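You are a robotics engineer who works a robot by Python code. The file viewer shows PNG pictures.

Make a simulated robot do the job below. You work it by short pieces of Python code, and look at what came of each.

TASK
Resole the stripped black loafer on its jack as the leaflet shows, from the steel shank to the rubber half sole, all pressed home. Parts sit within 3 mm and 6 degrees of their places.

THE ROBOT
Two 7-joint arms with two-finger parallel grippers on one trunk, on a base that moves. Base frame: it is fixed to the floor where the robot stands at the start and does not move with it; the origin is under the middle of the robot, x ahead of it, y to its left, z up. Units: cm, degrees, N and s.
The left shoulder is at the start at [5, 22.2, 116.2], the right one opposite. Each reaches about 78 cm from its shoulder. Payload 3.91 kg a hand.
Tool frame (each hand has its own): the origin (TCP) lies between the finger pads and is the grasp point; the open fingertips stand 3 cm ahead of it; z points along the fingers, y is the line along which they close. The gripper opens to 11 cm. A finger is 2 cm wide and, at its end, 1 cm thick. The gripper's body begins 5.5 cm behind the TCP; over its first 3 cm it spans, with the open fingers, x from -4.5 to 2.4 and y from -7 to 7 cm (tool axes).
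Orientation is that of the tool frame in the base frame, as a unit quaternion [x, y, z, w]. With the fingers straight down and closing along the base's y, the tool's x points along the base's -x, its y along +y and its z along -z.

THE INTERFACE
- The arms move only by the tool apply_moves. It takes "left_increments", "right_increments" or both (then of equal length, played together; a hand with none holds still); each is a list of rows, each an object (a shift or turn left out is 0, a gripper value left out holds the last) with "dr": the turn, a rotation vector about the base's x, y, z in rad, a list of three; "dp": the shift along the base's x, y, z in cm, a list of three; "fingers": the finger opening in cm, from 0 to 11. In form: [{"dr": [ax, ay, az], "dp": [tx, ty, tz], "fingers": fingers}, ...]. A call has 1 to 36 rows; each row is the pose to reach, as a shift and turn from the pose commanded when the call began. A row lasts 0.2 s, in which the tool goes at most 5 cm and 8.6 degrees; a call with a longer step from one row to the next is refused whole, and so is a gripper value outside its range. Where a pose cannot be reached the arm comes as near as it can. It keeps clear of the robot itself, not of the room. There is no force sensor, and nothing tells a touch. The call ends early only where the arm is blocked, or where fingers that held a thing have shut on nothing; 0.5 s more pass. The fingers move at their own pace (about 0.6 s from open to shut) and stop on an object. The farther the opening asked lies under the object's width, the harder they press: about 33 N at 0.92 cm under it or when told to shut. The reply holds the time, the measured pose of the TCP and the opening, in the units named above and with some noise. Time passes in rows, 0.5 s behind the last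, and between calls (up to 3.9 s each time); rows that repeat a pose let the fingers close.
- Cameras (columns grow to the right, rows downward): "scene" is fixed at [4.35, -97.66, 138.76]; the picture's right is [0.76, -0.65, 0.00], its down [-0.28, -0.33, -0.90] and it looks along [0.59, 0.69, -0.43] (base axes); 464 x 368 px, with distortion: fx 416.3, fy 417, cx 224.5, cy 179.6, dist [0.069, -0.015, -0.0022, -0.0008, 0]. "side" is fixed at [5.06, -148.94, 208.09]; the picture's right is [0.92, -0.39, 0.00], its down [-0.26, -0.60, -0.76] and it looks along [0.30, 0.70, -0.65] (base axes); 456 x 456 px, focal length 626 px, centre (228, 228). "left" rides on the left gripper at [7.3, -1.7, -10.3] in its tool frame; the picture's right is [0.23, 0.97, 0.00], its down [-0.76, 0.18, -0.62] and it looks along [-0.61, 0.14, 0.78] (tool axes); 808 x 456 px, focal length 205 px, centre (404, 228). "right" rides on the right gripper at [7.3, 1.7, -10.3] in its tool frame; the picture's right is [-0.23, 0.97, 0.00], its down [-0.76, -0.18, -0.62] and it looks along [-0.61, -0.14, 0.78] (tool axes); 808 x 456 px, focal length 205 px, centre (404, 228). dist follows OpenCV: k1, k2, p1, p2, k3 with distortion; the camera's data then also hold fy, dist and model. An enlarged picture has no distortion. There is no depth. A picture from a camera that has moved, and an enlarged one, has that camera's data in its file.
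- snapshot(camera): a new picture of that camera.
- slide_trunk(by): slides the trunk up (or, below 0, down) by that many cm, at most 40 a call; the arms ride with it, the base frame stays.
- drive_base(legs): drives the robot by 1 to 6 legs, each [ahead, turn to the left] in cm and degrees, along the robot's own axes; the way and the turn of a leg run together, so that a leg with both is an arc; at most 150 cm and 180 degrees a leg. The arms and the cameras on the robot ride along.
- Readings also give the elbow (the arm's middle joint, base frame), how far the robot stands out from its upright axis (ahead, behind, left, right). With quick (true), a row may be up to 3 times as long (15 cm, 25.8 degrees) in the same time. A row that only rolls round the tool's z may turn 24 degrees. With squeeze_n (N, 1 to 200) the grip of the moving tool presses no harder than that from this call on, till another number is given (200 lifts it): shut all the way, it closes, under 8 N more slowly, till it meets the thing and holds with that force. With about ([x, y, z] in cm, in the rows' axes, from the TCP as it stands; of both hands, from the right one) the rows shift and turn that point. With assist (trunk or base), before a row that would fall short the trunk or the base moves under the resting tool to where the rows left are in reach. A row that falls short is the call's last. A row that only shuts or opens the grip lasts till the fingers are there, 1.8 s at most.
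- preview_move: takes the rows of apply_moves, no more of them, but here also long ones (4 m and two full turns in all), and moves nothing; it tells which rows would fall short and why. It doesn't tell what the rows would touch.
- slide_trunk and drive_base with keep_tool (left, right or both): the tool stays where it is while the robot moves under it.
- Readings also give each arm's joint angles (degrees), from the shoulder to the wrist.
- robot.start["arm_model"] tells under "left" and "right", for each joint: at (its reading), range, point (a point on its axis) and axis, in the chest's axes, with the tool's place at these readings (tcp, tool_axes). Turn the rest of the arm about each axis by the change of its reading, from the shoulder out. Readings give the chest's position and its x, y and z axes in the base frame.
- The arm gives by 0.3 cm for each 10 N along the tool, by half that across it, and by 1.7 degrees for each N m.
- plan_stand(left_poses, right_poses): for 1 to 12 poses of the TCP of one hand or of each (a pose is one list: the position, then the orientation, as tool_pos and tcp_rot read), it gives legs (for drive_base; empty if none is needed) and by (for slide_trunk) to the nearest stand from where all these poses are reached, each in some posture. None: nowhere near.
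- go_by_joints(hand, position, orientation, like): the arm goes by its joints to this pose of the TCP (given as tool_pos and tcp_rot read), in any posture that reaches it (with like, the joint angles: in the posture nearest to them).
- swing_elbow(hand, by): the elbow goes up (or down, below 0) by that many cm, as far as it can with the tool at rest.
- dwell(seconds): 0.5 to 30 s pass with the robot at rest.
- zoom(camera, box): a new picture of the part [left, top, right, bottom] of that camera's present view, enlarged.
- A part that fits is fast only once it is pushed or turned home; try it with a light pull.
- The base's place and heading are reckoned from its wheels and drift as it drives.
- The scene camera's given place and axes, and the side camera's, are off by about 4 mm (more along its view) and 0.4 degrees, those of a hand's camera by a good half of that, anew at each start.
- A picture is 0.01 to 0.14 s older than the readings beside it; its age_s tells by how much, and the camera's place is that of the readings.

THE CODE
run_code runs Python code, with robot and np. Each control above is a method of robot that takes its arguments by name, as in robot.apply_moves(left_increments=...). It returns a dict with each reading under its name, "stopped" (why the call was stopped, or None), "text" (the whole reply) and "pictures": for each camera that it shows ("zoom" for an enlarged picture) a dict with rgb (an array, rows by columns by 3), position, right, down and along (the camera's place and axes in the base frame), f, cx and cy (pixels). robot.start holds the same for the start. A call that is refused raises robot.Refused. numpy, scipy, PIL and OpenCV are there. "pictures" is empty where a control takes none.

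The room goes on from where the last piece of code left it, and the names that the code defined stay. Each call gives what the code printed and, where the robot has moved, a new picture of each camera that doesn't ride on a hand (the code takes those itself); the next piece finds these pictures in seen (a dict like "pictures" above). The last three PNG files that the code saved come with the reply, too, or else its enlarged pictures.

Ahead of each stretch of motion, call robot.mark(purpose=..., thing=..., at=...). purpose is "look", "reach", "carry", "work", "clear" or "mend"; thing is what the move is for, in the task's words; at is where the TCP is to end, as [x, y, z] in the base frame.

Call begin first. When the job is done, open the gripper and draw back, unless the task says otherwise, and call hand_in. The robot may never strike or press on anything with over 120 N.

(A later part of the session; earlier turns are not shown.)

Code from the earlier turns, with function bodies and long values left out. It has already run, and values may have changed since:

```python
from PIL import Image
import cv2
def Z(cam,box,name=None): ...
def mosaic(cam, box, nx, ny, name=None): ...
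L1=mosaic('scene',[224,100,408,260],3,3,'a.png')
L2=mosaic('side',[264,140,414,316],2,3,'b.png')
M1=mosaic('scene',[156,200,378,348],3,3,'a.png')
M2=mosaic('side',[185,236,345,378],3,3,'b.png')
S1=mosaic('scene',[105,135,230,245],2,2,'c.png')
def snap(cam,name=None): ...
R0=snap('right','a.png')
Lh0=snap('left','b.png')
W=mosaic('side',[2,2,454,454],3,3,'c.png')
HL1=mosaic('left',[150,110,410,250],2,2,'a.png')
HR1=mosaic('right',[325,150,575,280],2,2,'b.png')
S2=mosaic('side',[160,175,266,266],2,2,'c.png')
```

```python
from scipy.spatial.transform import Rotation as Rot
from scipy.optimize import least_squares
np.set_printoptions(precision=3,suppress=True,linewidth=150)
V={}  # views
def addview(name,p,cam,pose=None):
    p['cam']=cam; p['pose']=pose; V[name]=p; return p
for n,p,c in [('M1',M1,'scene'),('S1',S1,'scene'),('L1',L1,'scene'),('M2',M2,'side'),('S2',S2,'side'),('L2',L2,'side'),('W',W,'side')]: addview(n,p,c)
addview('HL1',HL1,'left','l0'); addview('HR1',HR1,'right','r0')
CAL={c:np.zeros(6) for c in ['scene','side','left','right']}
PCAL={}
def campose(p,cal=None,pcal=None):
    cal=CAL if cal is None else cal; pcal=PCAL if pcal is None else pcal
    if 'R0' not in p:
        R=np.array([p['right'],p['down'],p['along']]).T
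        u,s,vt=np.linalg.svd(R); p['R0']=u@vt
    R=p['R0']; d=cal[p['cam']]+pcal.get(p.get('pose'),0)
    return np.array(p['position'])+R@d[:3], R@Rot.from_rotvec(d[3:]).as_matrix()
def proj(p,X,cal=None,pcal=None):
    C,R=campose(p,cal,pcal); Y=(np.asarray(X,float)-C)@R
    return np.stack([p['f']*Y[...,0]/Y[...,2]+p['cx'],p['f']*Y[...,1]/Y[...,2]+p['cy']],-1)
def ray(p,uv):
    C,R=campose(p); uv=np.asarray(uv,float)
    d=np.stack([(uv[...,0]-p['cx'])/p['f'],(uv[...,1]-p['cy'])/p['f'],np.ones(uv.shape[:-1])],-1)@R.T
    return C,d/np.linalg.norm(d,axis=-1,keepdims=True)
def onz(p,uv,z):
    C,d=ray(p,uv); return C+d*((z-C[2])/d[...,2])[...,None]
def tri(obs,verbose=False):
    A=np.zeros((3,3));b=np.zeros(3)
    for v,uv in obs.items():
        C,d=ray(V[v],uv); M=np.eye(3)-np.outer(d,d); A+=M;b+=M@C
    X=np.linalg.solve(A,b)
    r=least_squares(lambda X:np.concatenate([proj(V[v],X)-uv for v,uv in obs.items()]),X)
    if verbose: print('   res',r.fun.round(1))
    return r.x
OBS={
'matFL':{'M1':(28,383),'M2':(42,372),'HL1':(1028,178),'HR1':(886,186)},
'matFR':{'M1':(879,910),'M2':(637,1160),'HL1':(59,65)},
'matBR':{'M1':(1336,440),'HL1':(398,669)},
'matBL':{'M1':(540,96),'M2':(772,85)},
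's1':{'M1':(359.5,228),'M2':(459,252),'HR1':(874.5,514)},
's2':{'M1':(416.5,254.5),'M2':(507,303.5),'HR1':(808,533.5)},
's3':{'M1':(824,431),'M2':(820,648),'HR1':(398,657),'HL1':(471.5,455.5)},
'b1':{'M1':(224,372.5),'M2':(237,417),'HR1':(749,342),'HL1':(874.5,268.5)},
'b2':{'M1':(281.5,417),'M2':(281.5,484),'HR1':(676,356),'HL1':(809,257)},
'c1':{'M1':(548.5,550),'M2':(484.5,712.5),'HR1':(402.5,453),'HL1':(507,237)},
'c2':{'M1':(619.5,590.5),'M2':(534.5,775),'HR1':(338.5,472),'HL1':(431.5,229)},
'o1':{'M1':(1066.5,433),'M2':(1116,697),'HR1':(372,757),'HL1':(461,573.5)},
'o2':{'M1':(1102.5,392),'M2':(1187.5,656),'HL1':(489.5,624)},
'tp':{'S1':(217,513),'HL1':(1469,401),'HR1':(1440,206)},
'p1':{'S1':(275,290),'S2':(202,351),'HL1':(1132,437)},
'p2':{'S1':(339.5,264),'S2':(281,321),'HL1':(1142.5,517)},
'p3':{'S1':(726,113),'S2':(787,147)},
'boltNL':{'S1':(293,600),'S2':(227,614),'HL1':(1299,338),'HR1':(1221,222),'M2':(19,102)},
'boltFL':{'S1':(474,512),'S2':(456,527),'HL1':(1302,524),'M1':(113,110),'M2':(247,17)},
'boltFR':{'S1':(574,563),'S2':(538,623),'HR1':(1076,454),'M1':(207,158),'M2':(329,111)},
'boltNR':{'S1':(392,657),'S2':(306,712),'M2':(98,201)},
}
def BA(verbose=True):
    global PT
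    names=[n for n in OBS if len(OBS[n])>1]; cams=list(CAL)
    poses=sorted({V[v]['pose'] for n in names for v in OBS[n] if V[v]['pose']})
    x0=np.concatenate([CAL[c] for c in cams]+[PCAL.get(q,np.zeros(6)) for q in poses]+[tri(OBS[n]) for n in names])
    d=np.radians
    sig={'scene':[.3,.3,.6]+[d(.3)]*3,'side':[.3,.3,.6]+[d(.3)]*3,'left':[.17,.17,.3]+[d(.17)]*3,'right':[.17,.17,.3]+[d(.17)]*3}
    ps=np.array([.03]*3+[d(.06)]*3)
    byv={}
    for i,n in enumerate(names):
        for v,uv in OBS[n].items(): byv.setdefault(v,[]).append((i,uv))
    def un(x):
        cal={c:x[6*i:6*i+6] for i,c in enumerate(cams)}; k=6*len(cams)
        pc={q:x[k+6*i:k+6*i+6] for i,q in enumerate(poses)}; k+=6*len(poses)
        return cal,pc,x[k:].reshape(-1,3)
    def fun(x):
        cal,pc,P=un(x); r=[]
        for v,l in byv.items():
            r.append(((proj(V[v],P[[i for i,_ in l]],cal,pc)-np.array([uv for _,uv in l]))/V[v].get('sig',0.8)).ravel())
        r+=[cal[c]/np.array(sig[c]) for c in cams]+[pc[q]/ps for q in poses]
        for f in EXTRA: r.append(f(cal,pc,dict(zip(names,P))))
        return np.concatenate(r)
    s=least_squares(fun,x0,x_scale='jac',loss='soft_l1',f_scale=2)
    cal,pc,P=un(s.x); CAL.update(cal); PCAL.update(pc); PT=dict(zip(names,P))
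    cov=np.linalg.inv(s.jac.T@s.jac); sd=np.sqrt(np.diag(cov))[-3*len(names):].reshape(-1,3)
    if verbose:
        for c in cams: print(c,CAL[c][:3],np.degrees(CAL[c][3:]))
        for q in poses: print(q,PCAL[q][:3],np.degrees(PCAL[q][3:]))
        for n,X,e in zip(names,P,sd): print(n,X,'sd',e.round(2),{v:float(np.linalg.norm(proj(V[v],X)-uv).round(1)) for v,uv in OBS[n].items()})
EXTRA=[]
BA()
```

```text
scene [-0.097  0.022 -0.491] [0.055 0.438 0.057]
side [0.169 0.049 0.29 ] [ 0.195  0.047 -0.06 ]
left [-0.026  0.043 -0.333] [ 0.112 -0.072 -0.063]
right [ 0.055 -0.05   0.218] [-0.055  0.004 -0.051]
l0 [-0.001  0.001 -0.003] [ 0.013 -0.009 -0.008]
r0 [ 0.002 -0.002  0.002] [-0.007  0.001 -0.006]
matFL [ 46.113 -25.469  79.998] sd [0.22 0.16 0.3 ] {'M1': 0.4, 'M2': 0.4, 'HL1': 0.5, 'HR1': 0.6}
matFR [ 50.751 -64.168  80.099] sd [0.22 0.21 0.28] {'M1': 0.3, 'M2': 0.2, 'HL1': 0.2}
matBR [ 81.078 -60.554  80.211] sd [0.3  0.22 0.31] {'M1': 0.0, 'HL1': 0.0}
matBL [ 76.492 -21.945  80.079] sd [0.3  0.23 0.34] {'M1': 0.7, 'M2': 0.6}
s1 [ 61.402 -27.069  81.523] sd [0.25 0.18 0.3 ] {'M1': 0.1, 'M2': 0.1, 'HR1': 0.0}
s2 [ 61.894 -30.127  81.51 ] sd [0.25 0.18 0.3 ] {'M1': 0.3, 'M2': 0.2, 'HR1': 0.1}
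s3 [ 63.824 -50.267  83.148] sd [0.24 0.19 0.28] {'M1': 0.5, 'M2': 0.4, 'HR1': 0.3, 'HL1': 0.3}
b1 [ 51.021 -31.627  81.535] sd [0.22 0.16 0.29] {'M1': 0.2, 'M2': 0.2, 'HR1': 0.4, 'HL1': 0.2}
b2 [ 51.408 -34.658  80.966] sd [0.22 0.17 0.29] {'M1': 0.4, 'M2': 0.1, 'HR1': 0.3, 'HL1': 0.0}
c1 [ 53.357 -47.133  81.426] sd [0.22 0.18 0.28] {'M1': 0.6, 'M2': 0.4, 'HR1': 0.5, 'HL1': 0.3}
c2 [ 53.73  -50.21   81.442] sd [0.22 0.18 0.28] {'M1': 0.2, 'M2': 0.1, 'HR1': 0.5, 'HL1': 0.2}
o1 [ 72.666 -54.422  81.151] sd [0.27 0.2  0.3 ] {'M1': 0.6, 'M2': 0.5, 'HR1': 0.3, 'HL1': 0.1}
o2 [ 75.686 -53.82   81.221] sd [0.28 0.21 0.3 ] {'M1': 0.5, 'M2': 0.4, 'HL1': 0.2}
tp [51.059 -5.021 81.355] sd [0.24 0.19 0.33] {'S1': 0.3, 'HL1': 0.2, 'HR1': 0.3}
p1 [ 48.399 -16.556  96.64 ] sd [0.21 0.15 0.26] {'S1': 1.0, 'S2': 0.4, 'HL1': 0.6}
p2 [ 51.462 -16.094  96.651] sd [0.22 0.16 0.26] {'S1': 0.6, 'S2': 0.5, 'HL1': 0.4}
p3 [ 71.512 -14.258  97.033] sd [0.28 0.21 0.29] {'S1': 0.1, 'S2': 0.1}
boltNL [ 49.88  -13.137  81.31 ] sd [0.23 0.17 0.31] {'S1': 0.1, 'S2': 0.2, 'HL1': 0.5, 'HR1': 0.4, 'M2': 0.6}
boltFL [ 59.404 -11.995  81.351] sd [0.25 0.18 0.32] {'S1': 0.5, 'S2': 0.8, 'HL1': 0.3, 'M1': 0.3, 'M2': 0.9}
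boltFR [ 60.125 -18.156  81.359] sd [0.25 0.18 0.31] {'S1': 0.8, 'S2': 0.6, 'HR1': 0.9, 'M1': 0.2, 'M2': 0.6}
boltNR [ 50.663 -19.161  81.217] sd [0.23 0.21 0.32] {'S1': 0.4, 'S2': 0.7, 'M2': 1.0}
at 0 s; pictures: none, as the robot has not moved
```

```python
O2={
'bN':{'M1':(257,499),'M2':(223,577),'HL1':(734,160),'HR1':(594,294)},
'bF':{'M1':(397,411),'M2':(410,500),'HL1':(779,329),'HR1':(643,433)},
'cN':{'M1':(609,681),'M2':(478,871),'HL1':(331,132),'HR1':(253,424)},
'cF':{'M1':(742,571),'M2':(671,783),'HL1':(410,305),'HR1':(324,545)},
'oL':{'M1':(1046,317),'M2':(1174,548),'HL1':(569,669)},
'oR':{'M2':(1310,703),'HL1':(453,652)},
'lA':{'M1':(914,581),'M2':(841,835),'HL1':(337,368),'HR1':(262,624)},
'lB':{'M1':(1019,642),'M2':(909,928),'HL1':(235,353),'HR1':(188,640)},
'lC':{'M1':(1120,535),'M2':(1090,834),'HL1':(317,492),'HR1':(258,730)},
'lD':{'M1':(1006,490),'M2':(999,754),'HL1':(402,491),'HR1':(323,708)},
'lE':{'M1':(980,514),'M2':(953,777),'HL1':(388,462),'HR1':(307,684)},
'lF':{'M1':(1006,518),'M2':(981,787),'HL1':(372,464),'HR1':(297,692)},
'lG':{'M1':(954,567),'M2':(890,833),'HL1':(334,395),'HR1':(268,649)},
'lH':{'M1':(943,553),'M2':(887,811),'HL1':(354,403),'HR1':(281,646)},
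'rN':{'M1':(820,827),'M2':(605,1071),'HL1':(92,88)},
'rnN':{'M1':(857,790),'M2':(658,1043)},
'rtN':{'M1':(871,815),'M2':(660,1067),'HL1':(93,123)},
'rtF':{'M1':(928,751),'M2':(750,1020),'HL1':(142,208)},
'rnF':{'M1':(902,746),'M2':(723,1011)},
'rF':{'M1':(929,713),'M2':(773,986),'HL1':(181,244),'HR1':(142,568)},
'shNL':{'M1':(799,614),'M2':(714,842),'HL1':(369,298),'HR1':(283,551)},
'shNR':{'M1':(834,628),'M2':(741,866),'HL1':(339,299),'HR1':(259,561)},
'shFR':{'M1':(946,516),'M2':(938,762),'HR1':(345,665)},
'shFL':{'M1':(913,502),'M2':(911,738)},
'k1':{'M1':(726,274),'M2':(847,405),'HR1':(645,690)},
'k2':{'M1':(803,221),'M2':(974,349)},
'k3':{'M1':(986,306),'M2':(1120,513),'HL1':(619,665)},
'k4':{'M1':(919,357),'M2':(1004,566),'HL1':(587,591),'HR1':(483,735)},
'h1':{'M1':(451,170),'M2':(602,186),'HR1':(910,606)},
'h2':{'M1':(579,96),'M2':(812,103)},
'h3':{'M1':(738,175),'M2':(934,264)},
'h4':{'M1':(627,247),'M2':(754,344),'HR1':(720,654)},
'slNL':{'S1':(350,301),'S2':(292,347),'HL1':(1184,509)},
'slNR':{'S1':(366,311),'S2':(311,371)},
'slFL':{'S1':(506,200),'S2':(497,240),'HL1':(1189,708)},
'slFR':{'S1':(531,209),'S2':(518,263),'HL1':(1149,706)},
'krNL':{'S1':(489,182),'S2':(490,208),'HL1':(1232,722)},
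'krNR':{'S1':(582,219),'S2':(565,290),'HL1':(1096,711)},
'krFL':{'S1':(657,124),'S2':(714,136)},
'krFR':{'S1':(740,153),'S2':(783,207)},
'p1b':{'S1':(278,338),'S2':(205,396),'HL1':(1147,413)},
'p2b':{'S1':(342.5,311),'S2':(283,366),'HL1':(1157,491)},
'p3b':{'S1':(726,128),'S2':(787,162)},
}
Q={}
for n,o in O2.items():
    Q[n]=X=tri(o); print(n,X,{v:float(np.linalg.norm(proj(V[v],X)-uv).round(1)) for v,uv in o.items()})
```

```text
bN [ 48.08  -37.481  80.513] {'M1': 1.3, 'M2': 0.8, 'HL1': 0.5, 'HR1': 2.2}
bF [ 55.336 -36.667  80.502] {'M1': 0.4, 'M2': 0.7, 'HL1': 1.0, 'HR1': 0.4}
cN [ 50.446 -53.074  81.401] {'M1': 0.2, 'M2': 0.7, 'HL1': 0.2, 'HR1': 0.5}
cF [ 57.614 -52.2    81.426] {'M1': 0.3, 'M2': 0.4, 'HL1': 0.3, 'HR1': 0.5}
oL [ 77.352 -49.899  81.844] {'M1': 0.1, 'M2': 0.2, 'HL1': 0.2}
oR [ 78.628 -56.764  80.672] {'M2': 0.2, 'HL1': 0.4}
lA [ 61.546 -56.425  81.587] {'M1': 1.2, 'M2': 1.0, 'HL1': 2.2, 'HR1': 4.3}
lB [ 61.772 -60.594  81.611] {'M1': 1.5, 'M2': 0.8, 'HL1': 0.9, 'HR1': 0.9}
lC [ 68.779 -59.508  81.632] {'M1': 1.2, 'M2': 0.8, 'HL1': 0.9, 'HR1': 1.3}
lD [ 67.744 -55.449  81.668] {'M1': 0.9, 'M2': 0.6, 'HL1': 1.1, 'HR1': 2.7}
lE [ 66.039 -55.643  81.585] {'M1': 0.4, 'M2': 2.5, 'HL1': 4.0, 'HR1': 3.7}
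lF [ 66.521 -56.42   81.627] {'M1': 0.9, 'M2': 0.9, 'HL1': 0.8, 'HR1': 1.8}
lG [ 63.04  -56.912  81.64 ] {'M1': 0.5, 'M2': 1.7, 'HL1': 0.8, 'HR1': 3.5}
lH [ 63.289 -56.175  81.646] {'M1': 1.0, 'M2': 1.5, 'HL1': 1.5, 'HR1': 1.7}
rN [ 50.749 -61.778  81.553] {'M1': 1.1, 'M2': 0.5, 'HL1': 0.9}
rnN [ 52.676 -61.51   81.593] {'M1': 0.4, 'M2': 0.5}
rtN [ 52.29  -62.393  81.565] {'M1': 2.2, 'M2': 2.7, 'HL1': 0.7}
rtF [ 55.585 -61.876  81.64 ] {'M1': 0.9, 'M2': 1.4, 'HL1': 0.7}
rnF [ 54.938 -61.356  81.837] {'M1': 0.2, 'M2': 0.3}
rF [ 56.868 -60.899  81.639] {'M1': 1.3, 'M2': 1.4, 'HL1': 0.1, 'HR1': 0.5}
shNL [ 58.057 -54.448  80.777] {'M1': 0.6, 'M2': 0.7, 'HL1': 0.3, 'HR1': 0.3}
shNR [ 58.367 -55.726  80.85 ] {'M1': 0.8, 'M2': 0.9, 'HL1': 0.2, 'HR1': 0.8}
shFR [ 66.375 -54.013  80.359] {'M1': 0.8, 'M2': 0.6, 'HR1': 0.4}
shFL [ 66.079 -52.732  80.338] {'M1': 0.1, 'M2': 0.1}
k1 [ 70.677 -39.151  81.317] {'M1': 0.3, 'M2': 0.2, 'HR1': 0.2}
k2 [ 75.986 -38.524  81.393] {'M1': 0.4, 'M2': 0.3}
k3 [ 76.741 -47.473  81.425] {'M1': 1.0, 'M2': 0.8, 'HL1': 0.6}
k4 [ 71.986 -48.041  81.427] {'M1': 0.3, 'M2': 0.7, 'HL1': 1.1, 'HR1': 0.4}
h1 [ 67.703 -25.668  81.264] {'M1': 0.9, 'M2': 0.3, 'HR1': 1.4}
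h2 [ 77.043 -24.022  80.723] {'M1': 1.9, 'M2': 1.5}
h3 [ 76.8   -34.061  81.276] {'M1': 0.6, 'M2': 0.5}
h4 [ 69.12  -35.068  81.211] {'M1': 1.4, 'M2': 0.9, 'HR1': 1.0}
slNL [ 52.2   -15.117  94.506] {'S1': 3.7, 'S2': 1.9, 'HL1': 2.7}
slNR [ 52.267 -16.516  94.556] {'S1': 2.0, 'S2': 1.9}
slFL [ 60.348 -14.109  96.118] {'S1': 0.2, 'S2': 0.8, 'HL1': 0.9}
slFR [ 60.483 -15.694  96.215] {'S1': 0.9, 'S2': 1.3, 'HL1': 2.1}
krNL [ 60.768 -12.329  96.154] {'S1': 1.2, 'S2': 0.7, 'HL1': 1.4}
krNR [ 61.353 -17.824  96.232] {'S1': 0.2, 'S2': 0.2, 'HL1': 0.1}
krFL [ 69.892 -11.572  96.158] {'S1': 0.4, 'S2': 0.3}
krFR [ 70.329 -16.56   96.273] {'S1': 0.9, 'S2': 0.8}
p1b [ 48.385 -16.552  94.676] {'S1': 0.8, 'S2': 0.6, 'HL1': 0.8}
p2b [ 51.448 -16.082  94.679] {'S1': 0.3, 'S2': 0.3, 'HL1': 0.1}
p3b [ 71.549 -14.213  96.329] {'S1': 0.3, 'S2': 0.3}
at 0 s; pictures: none, as the robot has not moved
```

```python
def ortho(p,c,ang,z,half,s=60,grid=True,plane=None):
    # picture: right = +u (at angle ang), up = +v ; c centre xy; z const or function(u,v)
    a=np.radians(ang); eu=np.array([np.cos(a),np.sin(a)]); ev=np.array([-np.sin(a),np.cos(a)])
    u0,u1,v0,v1=half
    us=u0+np.arange(int((u1-u0)*s))/s; vs=v1-np.arange(int((v1-v0)*s))/s
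    U,Vv=np.meshgrid(us,vs); XY=np.array(c[:2])+U[...,None]*eu+Vv[...,None]*ev
    Zz=z(U,Vv) if callable(z) else np.full(U.shape,z)
    uv=proj(p,np.dstack([XY,Zz])).astype(np.float32)
    im=cv2.remap(p['rgb'],uv[...,0],uv[...,1],cv2.INTER_CUBIC)
    if grid:
        ov=im.copy()
        for k in range(int(np.ceil(u0)),int(u1)+1):
            x=int(round((k-u0)*s)); cv2.line(ov,(x,0),(x,im.shape[0]),(0,255,255),1); cv2.putText(im,str(k),(x+2,12),0,.4,(255,0,0),1);cv2.putText(ov,str(k),(x+2,12),0,.4,(255,0,0),1)
        for k in range(int(np.ceil(v0)),int(v1)+1):
            y=int(round((v1-k)*s)); cv2.line(ov,(0,y),(im.shape[1],y),(0,255,255),1); cv2.putText(im,str(k),(2,y-2),0,.4,(255,0,0),1);cv2.putText(ov,str(k),(2,y-2),0,.4,(255,0,0),1)
        im=cv2.addWeighted(im,.72,ov,.28,0)
    return im
def save(im,n): Image.fromarray(im).save(n)
def ang(a,b): d=np.array(b)-np.array(a); return np.degrees(np.arctan2(d[1],d[0]))
print('mat',ang(PT['matFL'],PT['matBL']),ang(PT['matFR'],PT['matFL'])-90,'bolts',ang(PT['boltNL'],PT['boltFL']))
for a,b in [('p1','p2'),('p1','p3'),('s1','s2'),('s1','s3'),('b1','b2'),('c1','c2'),('o1','o2')]: print(a,b,ang(PT[a],PT[b]),np.linalg.norm((PT[a]-PT[b])[:2]),np.linalg.norm((PT[a]-PT[b])))
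for a,b in [('krNR','krNL'),('krFR','krFL'),('k1','k2'),('k4','k3'),('cN','cF'),('bN','bF'),('oR','oL'),('lB','lC'),('rN','rF'),('h1','h2'),('h4','h3'),('shNL','shFL'),('shNR','shFR'),('shNR','shNL'),('shFR','shFL'),('slFR','slFL')]: print(a,b,ang(Q[a],Q[b]),np.linalg.norm(Q[a]-Q[b]))
zsh=lambda U,V_: np.interp(U,[0,6,12.5,30],[94.68,94.68,96.2,96.3])
save(np.vstack([ortho(V[v],PT['p1'],6.8,zsh,(-4,27,-6,6),45) for v in ('S1','S2','HL1')]),'a.png')
save(np.hstack([ortho(V[v],PT['matFL'],6.8,81.4,(0,32,-40,1),28) for v in ('M1','M2')]),'b.png')
```

```text
mat 6.617591492851443 6.83365565764268 bolts 6.834046692605267
p1 p2 8.581264725087047 3.0978690339519277 3.0978919085799963
p1 p3 5.678084251018692 23.22748483821594 23.23082483990183
s1 s2 -80.86369060585865 3.0977293557498253 3.097754880965948
s1 s3 -84.03995585079471 23.32473953169805 23.3813141116554
b1 b2 -82.7245329736197 3.055823265956293 3.1082839567966283
c1 c2 -83.08744508272021 3.099251501561631 3.099295348378464
o1 o2 11.264834902513897 3.079096893339859 3.0799032021582655
krNR krNL 96.07338327644977 5.526121821111273
krFR krFL 95.00780162328769 5.007873430761666
k1 k2 6.743368386877076 5.346713667357831
k4 k3 6.806912703602165 4.788984909211688
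cN cF 6.952245740604297 7.220541134295353
bN bF 6.401887244127408 7.300819917242357
oR oL 100.53044916498581 7.080419323760164
lB lC 8.812868434168355 7.091315331361937
rN rF 8.170824354830202 6.181796487699429
h1 h2 9.996106932074722 9.498948034838827
h4 h3 7.472794178280312 7.746607274680252
shNL shFL 12.069082072108834 8.21515937686845
shNR shFR 12.072796100066176 8.203071241100243
shNR shNL 103.62986501197501 1.3175103791143878
shFR shFL 102.9748447358966 1.3148235701582094
slFR slFL 94.88375006809454 1.593429322821632
at 0 s; pictures: a.png, b.png
```

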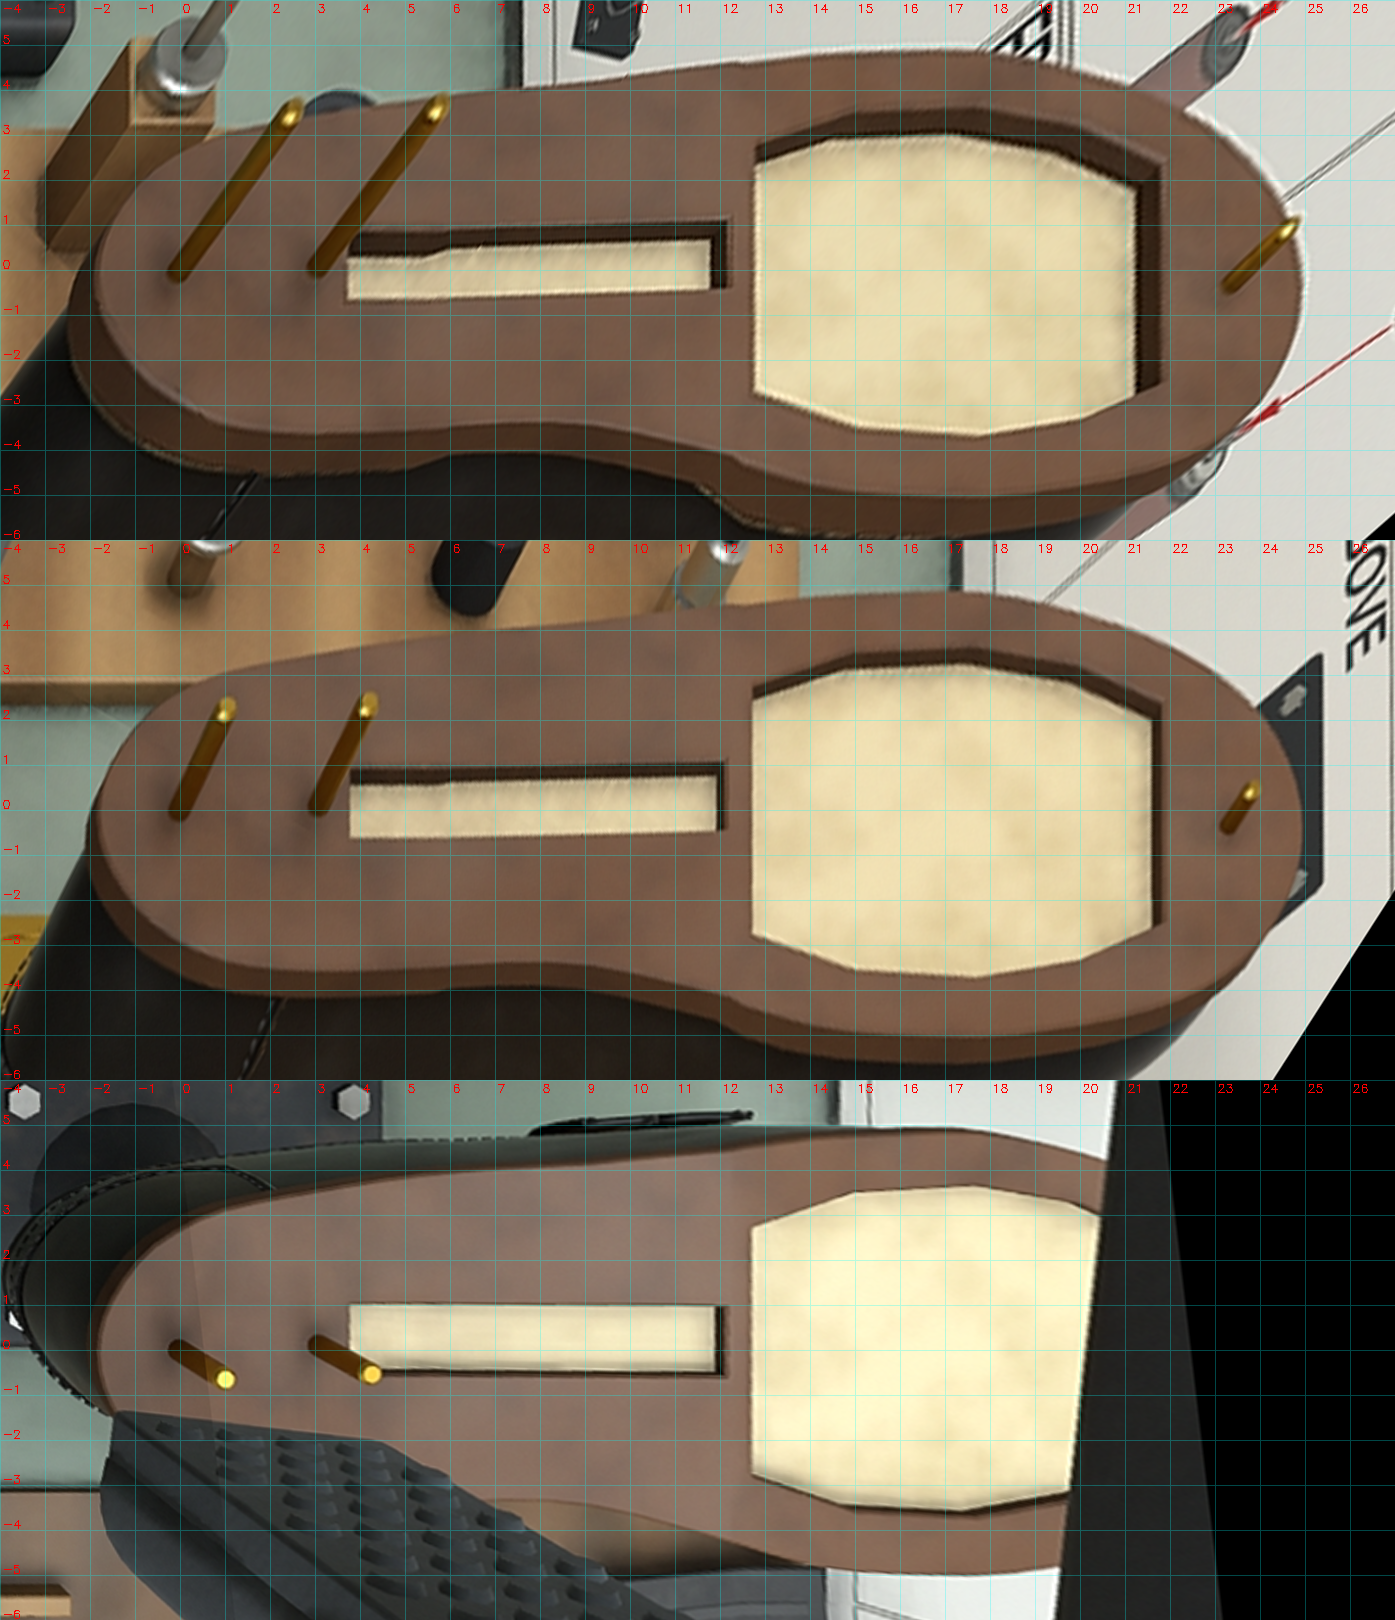

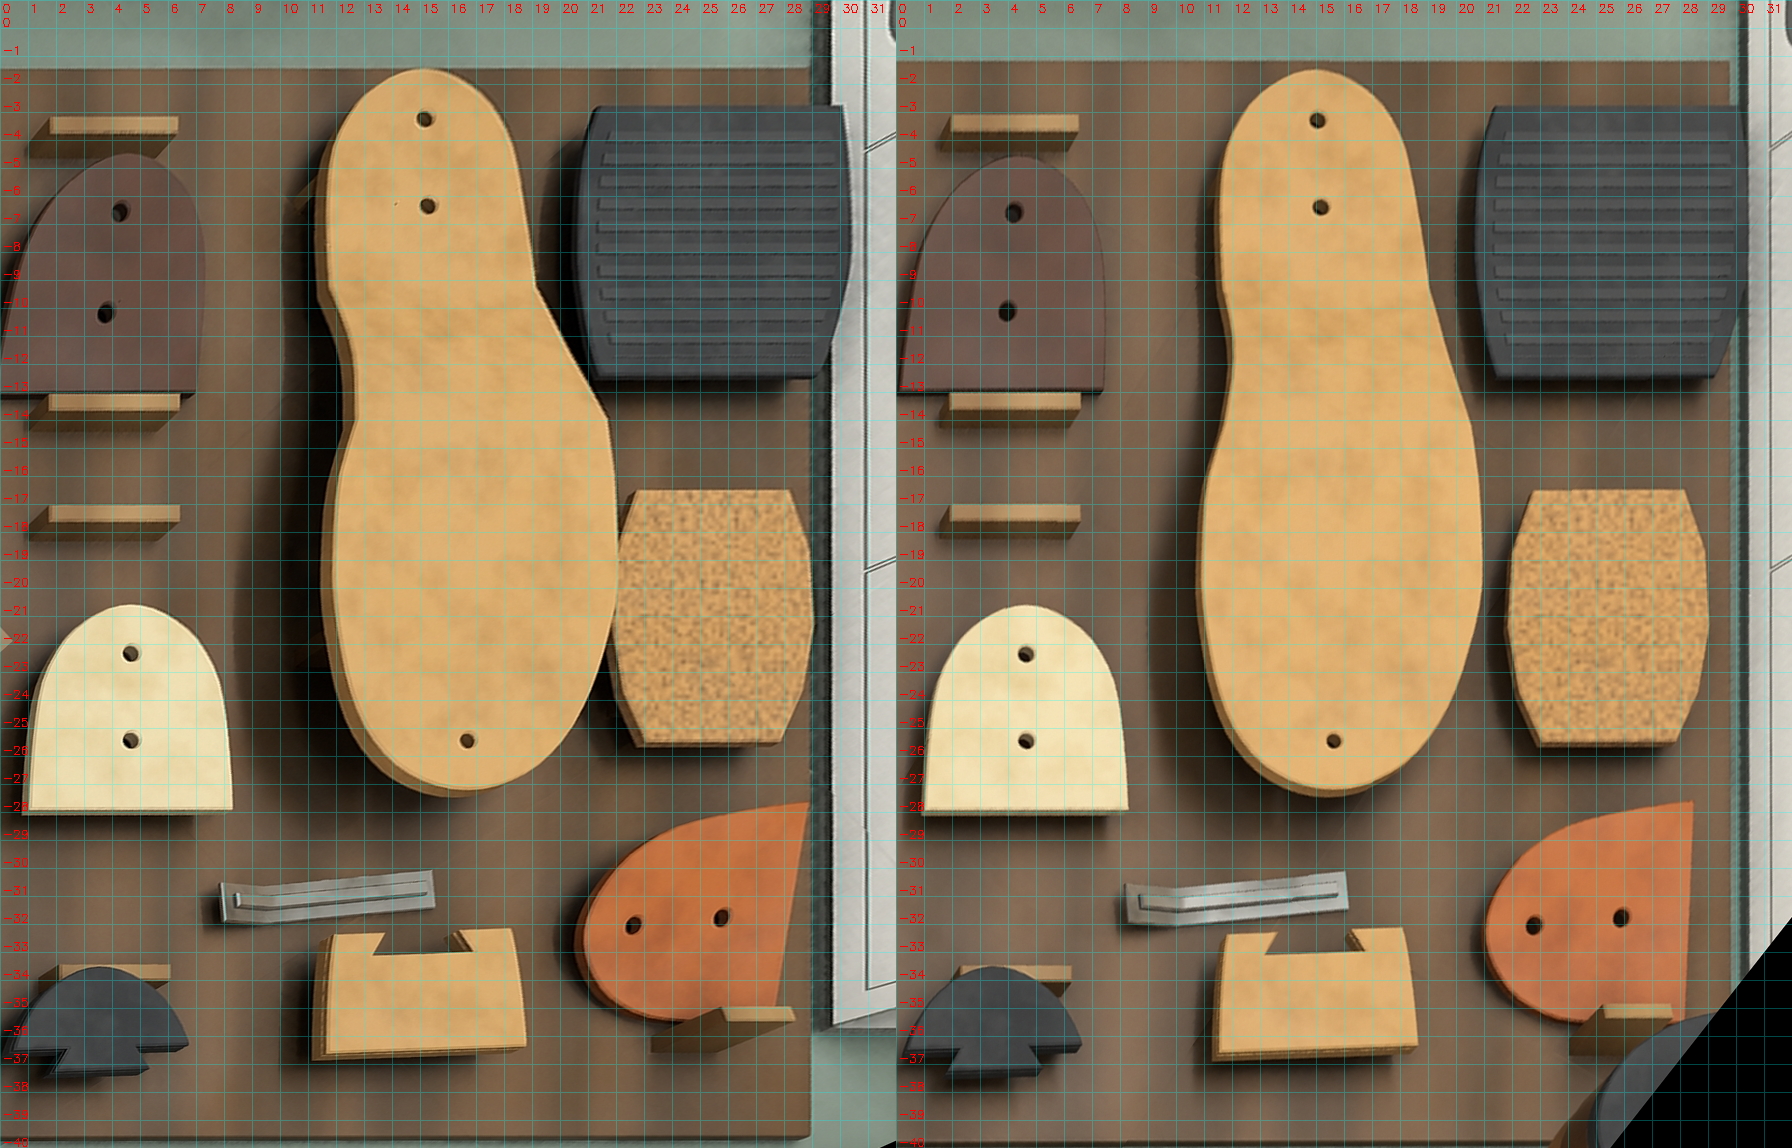

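```python
for n,uv in [('leg',(577,1247)),('legL',(560,1232)),('stoolfoot1',(427,1042)),('stoolfoot2',(293,945)),('wheelL',(85,1160))]: print(n,onz(W,uv,0))
print('stool seat',onz(W,(405,765),45),onz(W,(307,780),45),onz(W,(430,825),45))
print('table edge',onz(W,(560,840),79.7),onz(W,(900,1320),79.7))
for n,o in {'lfTL':{'L1':(269,41),'L2':(292,86)},'lfTR':{'L1':(1229,259),'L2':(875,546)},'lfBR':{'L1':(929,1070),'L2':(514,1077)},'lfBL':{'L1':(37,688),'L2':(22,578)}}.items():
    Q[n]=tri(o,True); print(n,Q[n])
RS=mosaic('scene',[365,185,463,335],1,2,'a.png'); addview('RS',RS,'scene')
def Rtool(yaw,tilt=None):
    R=Rot.from_euler('z',yaw,degrees=True)*Rot.from_quat([0,1,0,0])
    return R if tilt is None else tilt*R
def P7(p,yaw): return [float(v) for v in p]+[float(v) for v in Rtool(yaw).as_quat()]
poses=[P7((62.5,-54.2,83.1),12),P7((73.9,-43.3,84),-83),P7((51.5,-35.5,83.3),-83),P7((76.5,-53.6,83.7),11),P7((53.8,-60.5,84),-82),P7((65,-58,84),-82),P7((51,-5,84),7),P7((72.5,-29.7,84),-83),P7((50,-16,99),7),P7((71.5,-14.2,100),96),P7((66,-15,104),7),P7((50,-16,106),7)]
print(robot.plan_stand(right_poses=poses))
```

```text
leg [ 46.821 -20.095   0.   ]
legL [ 45.604 -17.204   0.   ]
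stoolfoot1 [39.167 18.751  0.   ]
stoolfoot2 [26.422 43.78   0.   ]
wheelL [-8.177 17.657  0.   ]
stool seat [42.626 26.406 45.   ] [30.395 28.591 45.   ] [42.29  14.713 45.   ]
table edge [ 45.3   -27.014  79.7  ] [ 51.083 -84.925  79.7  ]
   res [-0.3 -0.2  0.3  0.3]
lfTL [ 90.955 -13.137 106.357]
   res [ 0.2  0.2 -0.1 -0.3]
lfTR [ 96.361 -54.604 106.227]
   res [-3.4 -5.3  2.6  8.2]
lfBR [ 81.051 -56.577  80.655]
   res [ 0.1  0.1 -0.1 -0.1]
lfBL [ 76.136 -14.99   80.343]
{'stopped': None, 'text': 'legs: [[0.0, -26.6], [16.77, 0.0], [0.0, 56.6]]\nby: -10.0', 'legs': [[0.0, -26.6], [16.77, 0.0], [0.0, 56.6]], 'by': -10.0, 'pictures': {}}
at 0 s; pictures: scene, side, a.png
```

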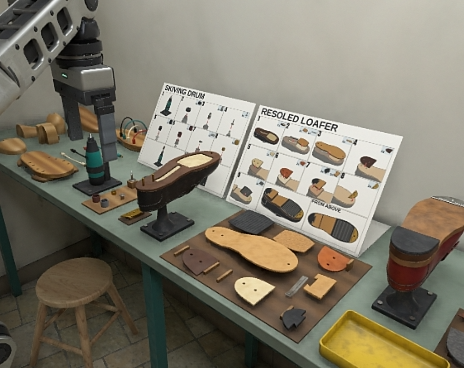

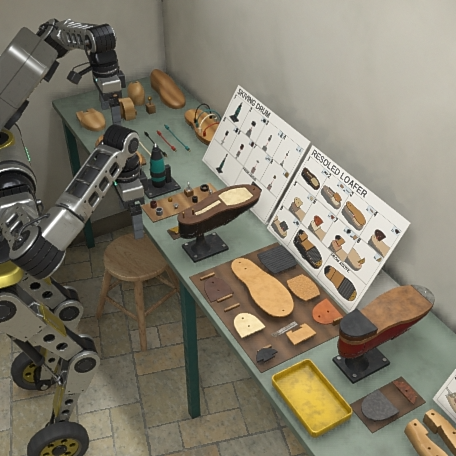

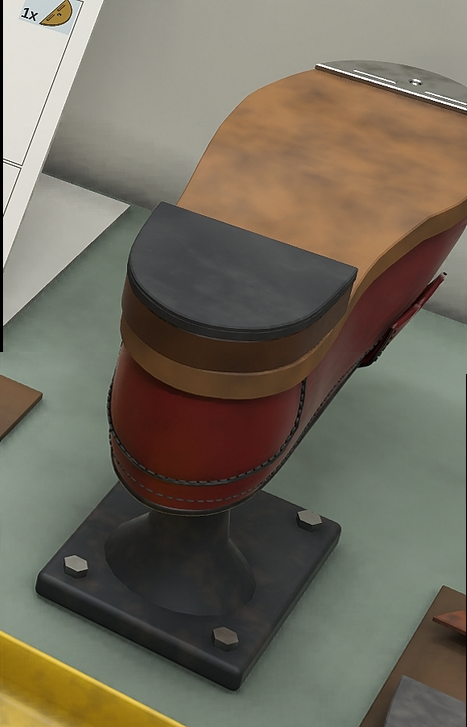

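```python
print('red heel L',tri({'RS':(162,201),'W':(1064,918)},True),'R',tri({'RS':(358,269),'W':(1126,985)},True),'toe',tri({'RS':(316,65),'W':(1226,849)},True))
AM=robot.start['arm_model']
def fk(h,q):
    m=AM[h]; T=np.eye(4); pts=[]
    for i in range(7):
        p=np.array(m['point'][i]); a=np.array(m['axis'][i]); a=a/np.linalg.norm(a)
        pts.append(T[:3,:3]@p+T[:3,3])
        R=cv2.Rodrigues(a*np.radians(q[i]-m['at'][i]))[0]
        A=np.eye(4);A[:3,:3]=R;A[:3,3]=p-R@p; T=T@A
    return T[:3,:3]@np.array(m['tcp'])+T[:3,3], T[:3,:3]@np.array(m['tool_axes']).T, np.array(pts)
def ik(h,p,R,stand,q0,w=0.02):
    x,y,th,zc=stand; B=Rot.from_euler('z',th,degrees=True).as_matrix()
    pc=B.T@(np.array(p)-[x,y,zc]); Rc=B.T@R.as_matrix()
    rg=np.array(AM[h]['range']); mid=rg.mean(1); hw=(rg[:,1]-rg[:,0])/2
    def f(q):
        a,b,_=fk(h,q); return np.r_[a-pc,30*cv2.Rodrigues(b@Rc.T)[0].ravel(),0.3*((q-mid)/hw)**5,w*(q-q0)/30]
    s=least_squares(f,np.clip(q0,rg[:,0]+1,rg[:,1]-1),bounds=(rg[:,0],rg[:,1]))
    pts=fk(h,s.x)[2]@B.T+[x,y,zc]
    return s.x,np.linalg.norm(s.fun[:6]),pts
qs=np.array(robot.start['right_joint angles'])
PS=[((62.5,-54.2,83.1),12),((73.9,-43.3,84),-83),((51.5,-35.5,83.3),-83),((51.5,-35.5,100),-40),((76.5,-53.6,83.7),11),((53.8,-60.5,84),-82),((65,-58,84),-82),((51,-5,84),7),((72.5,-29.7,84),-83),((50,-16,99),7),((71.5,-14.2,100),96),((66,-15,104),7),((50,-16,106),7)]
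for stand in [(15,-7.5,30,106.2),(13,-14,25,110),(12,-20,20,110),(13,-14,30,116)]:
    print(stand)
    for p,yw in PS:
        q,e,pts=ik('right',p,Rtool(yw),stand,qs); print(p,yw,q.round(0),round(e,2),'elbow',pts[3].round(0))
```

```text
res [ 0.   0.  -0.  -0.1]
   res [ 1.1  1.9 -1.1 -4.6]
   res [ 0.5  0.7 -0.5 -1.4]
red heel L [ 73.73  -67.542  97.129] R [ 74.473 -75.031  97.253] toe [ 90.449 -65.91   96.907]
(15, -7.5, 30, 106.2)
(62.5, -54.2, 83.1) 12 [ -66.   61.   71.  101. -105.   95. -172.] 6.01 elbow [ 34. -53. 100.]
(73.9, -43.3, 84) -83 [-27.  84.  28.  80. -96.  90. -80.] 0.0 elbow [ 46. -50. 103.]
(51.5, -35.5, 83.3) -83 [ -55.   47.   62.  139. -106.  107.  -58.] 0.01 elbow [ 29. -52.  94.]
(51.5, -35.5, 100) -40 [  63.  132.  -46.  133.  -61.   94. -101.] 0.0 elbow [ 28. -52. 116.]
(76.5, -53.6, 83.7) 11 [ -66.   85.   61.   75.  -97.   83. -172.] 7.36 elbow [ 45. -50. 105.]
(53.8, -60.5, 84) -82 [ -55.   45.   83.   93. -114.  108. -113.] 0.01 elbow [ 28. -52.  95.]
(65, -58, 84) -82 [ -46.   63.   67.   77. -112.  103. -107.] 0.0 elbow [ 37. -52.  97.]
(51, -5, 84) 7 [-58. 141.  47. 130. -83.  58. -77.] 0.01 elbow [ 57. -29. 118.]
(72.5, -29.7, 84) -83 [-30. 112.   6.  95. -71.  64. -59.] 0.0 elbow [ 51. -44. 115.]
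(50, -16, 99) 7 [  -7.  119.   30.  139.  -55.   81. -101.] 0.01 elbow [ 46. -44. 121.]
(71.5, -14.2, 100) 96 [ -66.  122.   84.  115.  -81.  101. -172.] 14.61 elbow [ 56. -37. 113.]
(66, -15, 104) 7 [ -27.  127.   38.  101.  -57.   89. -126.] 0.0 elbow [ 51. -39. 122.]
(50, -16, 106) 7 [  -0.  124.   34.  130.  -44.   89. -106.] 0.0 elbow [ 44. -44. 124.]
(13, -14, 25, 110)
(62.5, -54.2, 83.1) 12 [ -66.   75.   57.   96.  -98.   82. -172.] 0.95 elbow [ 35. -61. 107.]
(73.9, -43.3, 84) -83 [ 61.  74. -65.  75. -97.  85. -72.] 0.0 elbow [ 47. -54. 106.]
(51.5, -35.5, 83.3) -83 [ -38.   72.   27.  135. -109.   91.  -37.] 0.01 elbow [ 35. -60. 102.]
(51.5, -35.5, 100) -40 [-39.  83.  64. 134. -76. 111. -73.] 0.01 elbow [ 39. -59. 108.]
(76.5, -53.6, 83.7) 11 [  85.   79.  -98.   68.  -90.   75. -172.] 4.33 elbow [ 46. -55. 109.]
(53.8, -60.5, 84) -82 [ -49.   50.   64.  103. -113.  102.  -97.] 0.0 elbow [ 25. -59.  98.]
(65, -58, 84) -82 [ -35.   72.   40.   83. -105.   91.  -91.] 0.0 elbow [ 36. -59. 103.]
(51, -5, 84) 7 [-66. 147.  52. 119. -83.  55. -85.] 5.14 elbow [ 55. -35. 119.]
(72.5, -29.7, 84) -83 [-58. 134.  22.  84. -57.  53. -59.] 0.01 elbow [ 53. -43. 120.]
(50, -16, 99) 7 [-42. 134.  54. 128. -63.  74. -94.] 0.0 elbow [ 50. -44. 125.]
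(71.5, -14.2, 100) 96 [ -66.  137.   72.  107.  -87.   84. -172.] 14.63 elbow [ 54. -40. 119.]
(66, -15, 104) 7 [ -50.  140.   56.   89.  -61.   85. -123.] 0.01 elbow [ 52. -40. 124.]
(50, -16, 106) 7 [-36. 134.  60. 122. -54.  84. -98.] 0.0 elbow [ 48. -45. 127.]
(12, -20, 20, 110)
(62.5, -54.2, 83.1) 12 [  18.   86.  -30.   97.  -95.   79. -163.] 0.01 elbow [ 37. -66. 108.]
(73.9, -43.3, 84) -83 [-63. 137.  21.  70. -48.  55. -76.] 0.01 elbow [ 51. -51. 118.]
(51.5, -35.5, 83.3) -83 [-46. 126.  18. 130. -91.  50. -17.] 0.0 elbow [ 46. -57. 121.]
(51.5, -35.5, 100) -40 [-17. 119.  27. 129. -64.  78. -73.] 0.0 elbow [ 39. -61. 124.]
(76.5, -53.6, 83.7) 11 [  82.   64.  -93.   60.  -90.   79. -172.] 2.18 elbow [ 47. -58. 108.]
(53.8, -60.5, 84) -82 [ -44.   61.   49.  110. -109.   98.  -81.] 0.0 elbow [ 26. -67. 100.]
(65, -58, 84) -82 [ 24.  84. -32.  87. -95.  83. -78.] 0.0 elbow [ 37. -66. 107.]
(51, -5, 84) 7 [-66. 147.  57. 117. -81.  53. -91.] 12.5 elbow [ 52. -45. 120.]
(72.5, -29.7, 84) -83 [-66. 147.  32.  77. -54.  55. -56.] 1.17 elbow [ 52. -45. 119.]
(50, -16, 99) 7 [-65. 147.  77. 113. -70.  83. -90.] 0.05 elbow [ 52. -45. 121.]
(71.5, -14.2, 100) 96 [ -66.  147.   71.  102.  -87.   76. -172.] 15.73 elbow [ 52. -45. 120.]
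(66, -15, 104) 7 [ -66.  147.   78.   83.  -71.   90. -119.] 3.51 elbow [ 52. -45. 120.]
(50, -16, 106) 7 [-62. 147.  87. 108. -64.  94. -91.] 0.19 elbow [ 51. -45. 122.]
(13, -14, 30, 116)
(62.5, -54.2, 83.1) 12 [ -66.   69.   49.   94. -102.   73. -172.] 1.54 elbow [ 36. -59. 111.]
(73.9, -43.3, 84) -83 [ 29.  76. -40.  75. -99.  78. -73.] 0.0 elbow [ 47. -53. 109.]
(51.5, -35.5, 83.3) -83 [ -44.   56.   25.  133. -123.   90.  -44.] 0.01 elbow [ 33. -57. 103.]
(51.5, -35.5, 100) -40 [-50.  69.  66. 140. -88. 109. -78.] 0.01 elbow [ 37. -59. 109.]
(76.5, -53.6, 83.7) 11 [  57.   84.  -79.   68.  -90.   66. -172.] 4.58 elbow [ 47. -54. 113.]
(53.8, -60.5, 84) -82 [ -47.   40.   62.   99. -121.   97. -103.] 0.0 elbow [ 25. -56. 101.]
(65, -58, 84) -82 [ -37.   62.   42.   80. -112.   88.  -96.] 0.0 elbow [ 36. -57. 105.]
(51, -5, 84) 7 [-66. 147.  40. 120. -89.  45. -79.] 5.72 elbow [ 57. -32. 125.]
(72.5, -29.7, 84) -83 [  51.   67.  -63.   85. -103.   80.  -52.] 0.0 elbow [ 51. -48. 108.]
(50, -16, 99) 7 [-43. 130.  42. 135. -74.  64. -88.] 0.0 elbow [ 52. -42. 130.]
(71.5, -14.2, 100) 96 [ -56.  136.   46.  111.  -90.   65. -172.] 12.87 elbow [ 55. -38. 127.]
(66, -15, 104) 7 [ -47.  134.   44.   98.  -63.   75. -120.] 0.0 elbow [ 53. -40. 130.]
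(50, -16, 106) 7 [-34. 128.  49. 132. -62.  75. -93.] 0.0 elbow [ 50. -44. 131.]
at 0 s; pictures: none, as the robot has not moved
```

```python
def tiltR(yaw,pitch=0,roll=0):
    # pitch: about the hand's own left axis (positive: hand's top leans ahead); roll about its ahead axis
    return Rot.from_euler('ZYX',[yaw,pitch,roll],degrees=True)*Rot.from_quat([0,1,0,0])
PS={'shank':((60,-54.7,83.3),tiltR(12,14)),'shankUp':((58,-50,98),tiltR(10,5)),'cork':((73.9,-43.3,84),tiltR(-83)),'brown':((51.5,-35.3,83.5),tiltR(-83,10.5)),'brownUp':((51,-30,102),tiltR(-50)),
'orange':((74.5,-54.5,83.8),tiltR(-79,9.5)),'rub':((53.8,-60.5,84),tiltR(-82)),'toe':((51,-5,84),tiltR(-173)),'half':((72.5,-29.7,84),tiltR(-83)),'heel':((50,-16,98),tiltR(8)),'toeP':((71.5,-14.2,100),tiltR(-84)),'fore':((66,-15,104),tiltR(7)),'heelUp':((50,-16,104),tiltR(7))}
rg=np.array(AM['right']['range'])
import time; t=time.time()
for stand in [(14,-8,25,112),(14,-14,15,112),(14,-14,22,112),(14,-18,10,112),(14,-18,15,116),(14,-20,7,116),(14,-20,7,110),(13,-17,15,112)]:
    out={}
    for n,(p,R) in PS.items():
        q,e,pts=ik('right',p,R,stand,np.array([0,95,5,100,-80,85,-100]),w=0.1); m=np.minimum(q-rg[:,0],rg[:,1]-q)
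        out[n]=f"{m.min():.0f}(j{m.argmin()+1})e{q[3]:.0f}"+('!' if e>.1 else '')
    print(stand,out)
print(time.time()-t)
for y in (-10,-15,-20):
    C,d=ray(W,(295,1080)); print('knee',C+d*(y-C[1])/d[1]); C,d=ray(W,(262,1310)); print('wheel front',C+d*(y-5-C[1])/d[1])
```

```text
(14, -8, 25, 112) {'shank': '0(j7)e92!', 'shankUp': '0(j7)e103!', 'cork': '25(j6)e71', 'brown': '15(j4)e129', 'brownUp': '7(j4)e137', 'orange': '23(j6)e31', 'rub': '28(j2)e91', 'toe': '0(j1)e123!', 'half': '20(j6)e86', 'heel': '6(j4)e138', 'toeP': '8(j2)e86', 'fore': '14(j2)e99', 'heelUp': '10(j4)e134'}
(14, -14, 15, 112) {'shank': '0(j7)e87!', 'shankUp': '11(j6)e105', 'cork': '19(j6)e67', 'brown': '16(j4)e128', 'brownUp': '14(j4)e130', 'orange': '21(j6)e40', 'rub': '34(j2)e101', 'toe': '0(j1)e122!', 'half': '0(j1)e79!', 'heel': '1(j2)e123', 'toeP': '0(j1)e82!', 'fore': '0(j1)e86!', 'heelUp': '2(j2)e119'}
(14, -14, 22, 112) {'shank': '0(j7)e91!', 'shankUp': '7(j7)e109', 'cork': '21(j6)e75', 'brown': '12(j4)e132', 'brownUp': '8(j4)e136', 'orange': '22(j6)e49', 'rub': '28(j2)e103', 'toe': '0(j1)e121!', 'half': '3(j1)e83', 'heel': '8(j2)e129', 'toeP': '0(j2)e76', 'fore': '3(j2)e90', 'heelUp': '8(j2)e125'}
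(14, -18, 10, 112) {'shank': '4(j7)e87', 'shankUp': '16(j7)e105', 'cork': '0(j1)e71!', 'brown': '19(j4)e125', 'brownUp': '11(j2)e124', 'orange': '21(j6)e41', 'rub': '39(j4)e105', 'toe': '0(j1)e122!', 'half': '0(j1)e86!', 'heel': '0(j1)e119!', 'toeP': '0(j1)e89!', 'fore': '0(j2)e93!', 'heelUp': '0(j2)e116!'}
(14, -18, 15, 116) {'shank': '4(j7)e87', 'shankUp': '19(j7)e110', 'cork': '23(j6)e66', 'brown': '19(j4)e125', 'brownUp': '13(j4)e131', 'orange': '25(j6)e44', 'rub': '39(j4)e105', 'toe': '0(j1)e122!', 'half': '21(j6)e70', 'heel': '0(j1)e121!', 'toeP': '0(j2)e87!', 'fore': '0(j1)e92!', 'heelUp': '0(j1)e118!'}
(14, -20, 7, 116) {'shank': '5(j7)e82', 'shankUp': '18(j7)e105', 'cork': '24(j6)e55', 'brown': '22(j6)e119', 'brownUp': '5(j2)e122', 'orange': '27(j6)e32', 'rub': '36(j6)e103', 'toe': '0(j1)e124!', 'half': '0(j1)e92!', 'heel': '0(j1)e121!', 'toeP': '0(j1)e94!', 'fore': '0(j1)e98!', 'heelUp': '0(j1)e118!'}
(14, -20, 7, 110) {'shank': '8(j7)e87', 'shankUp': '17(j7)e103', 'cork': '0(j1)e73!', 'brown': '18(j6)e123', 'brownUp': '5(j2)e119', 'orange': '0(j1)e58!', 'rub': '34(j6)e107', 'toe': '0(j1)e123!', 'half': '0(j1)e88!', 'heel': '0(j1)e118!', 'toeP': '0(j1)e91!', 'fore': '0(j1)e95!', 'heelUp': '0(j2)e115!'}
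(13, -17, 15, 112) {'shank': '2(j7)e87', 'shankUp': '15(j7)e106', 'cork': '19(j6)e65', 'brown': '18(j4)e126', 'brownUp': '17(j2)e127', 'orange': '21(j6)e41', 'rub': '36(j2)e104', 'toe': '0(j1)e120!', 'half': '0(j1)e81!', 'heel': '0(j1)e117!', 'toeP': '0(j2)e83!', 'fore': '0(j2)e87!', 'heelUp': '0(j2)e113!'}
2.4313082695007324
knee [ 17.866 -10.     36.493]
wheel front [  8.029 -15.      2.87 ]
knee [ 17.413 -15.     42.665]
wheel front [  7.927 -20.     10.529]
knee [ 16.96  -20.     48.837]
wheel front [  7.824 -25.     18.188]
at 0 s; pictures: none, as the robot has not moved
```

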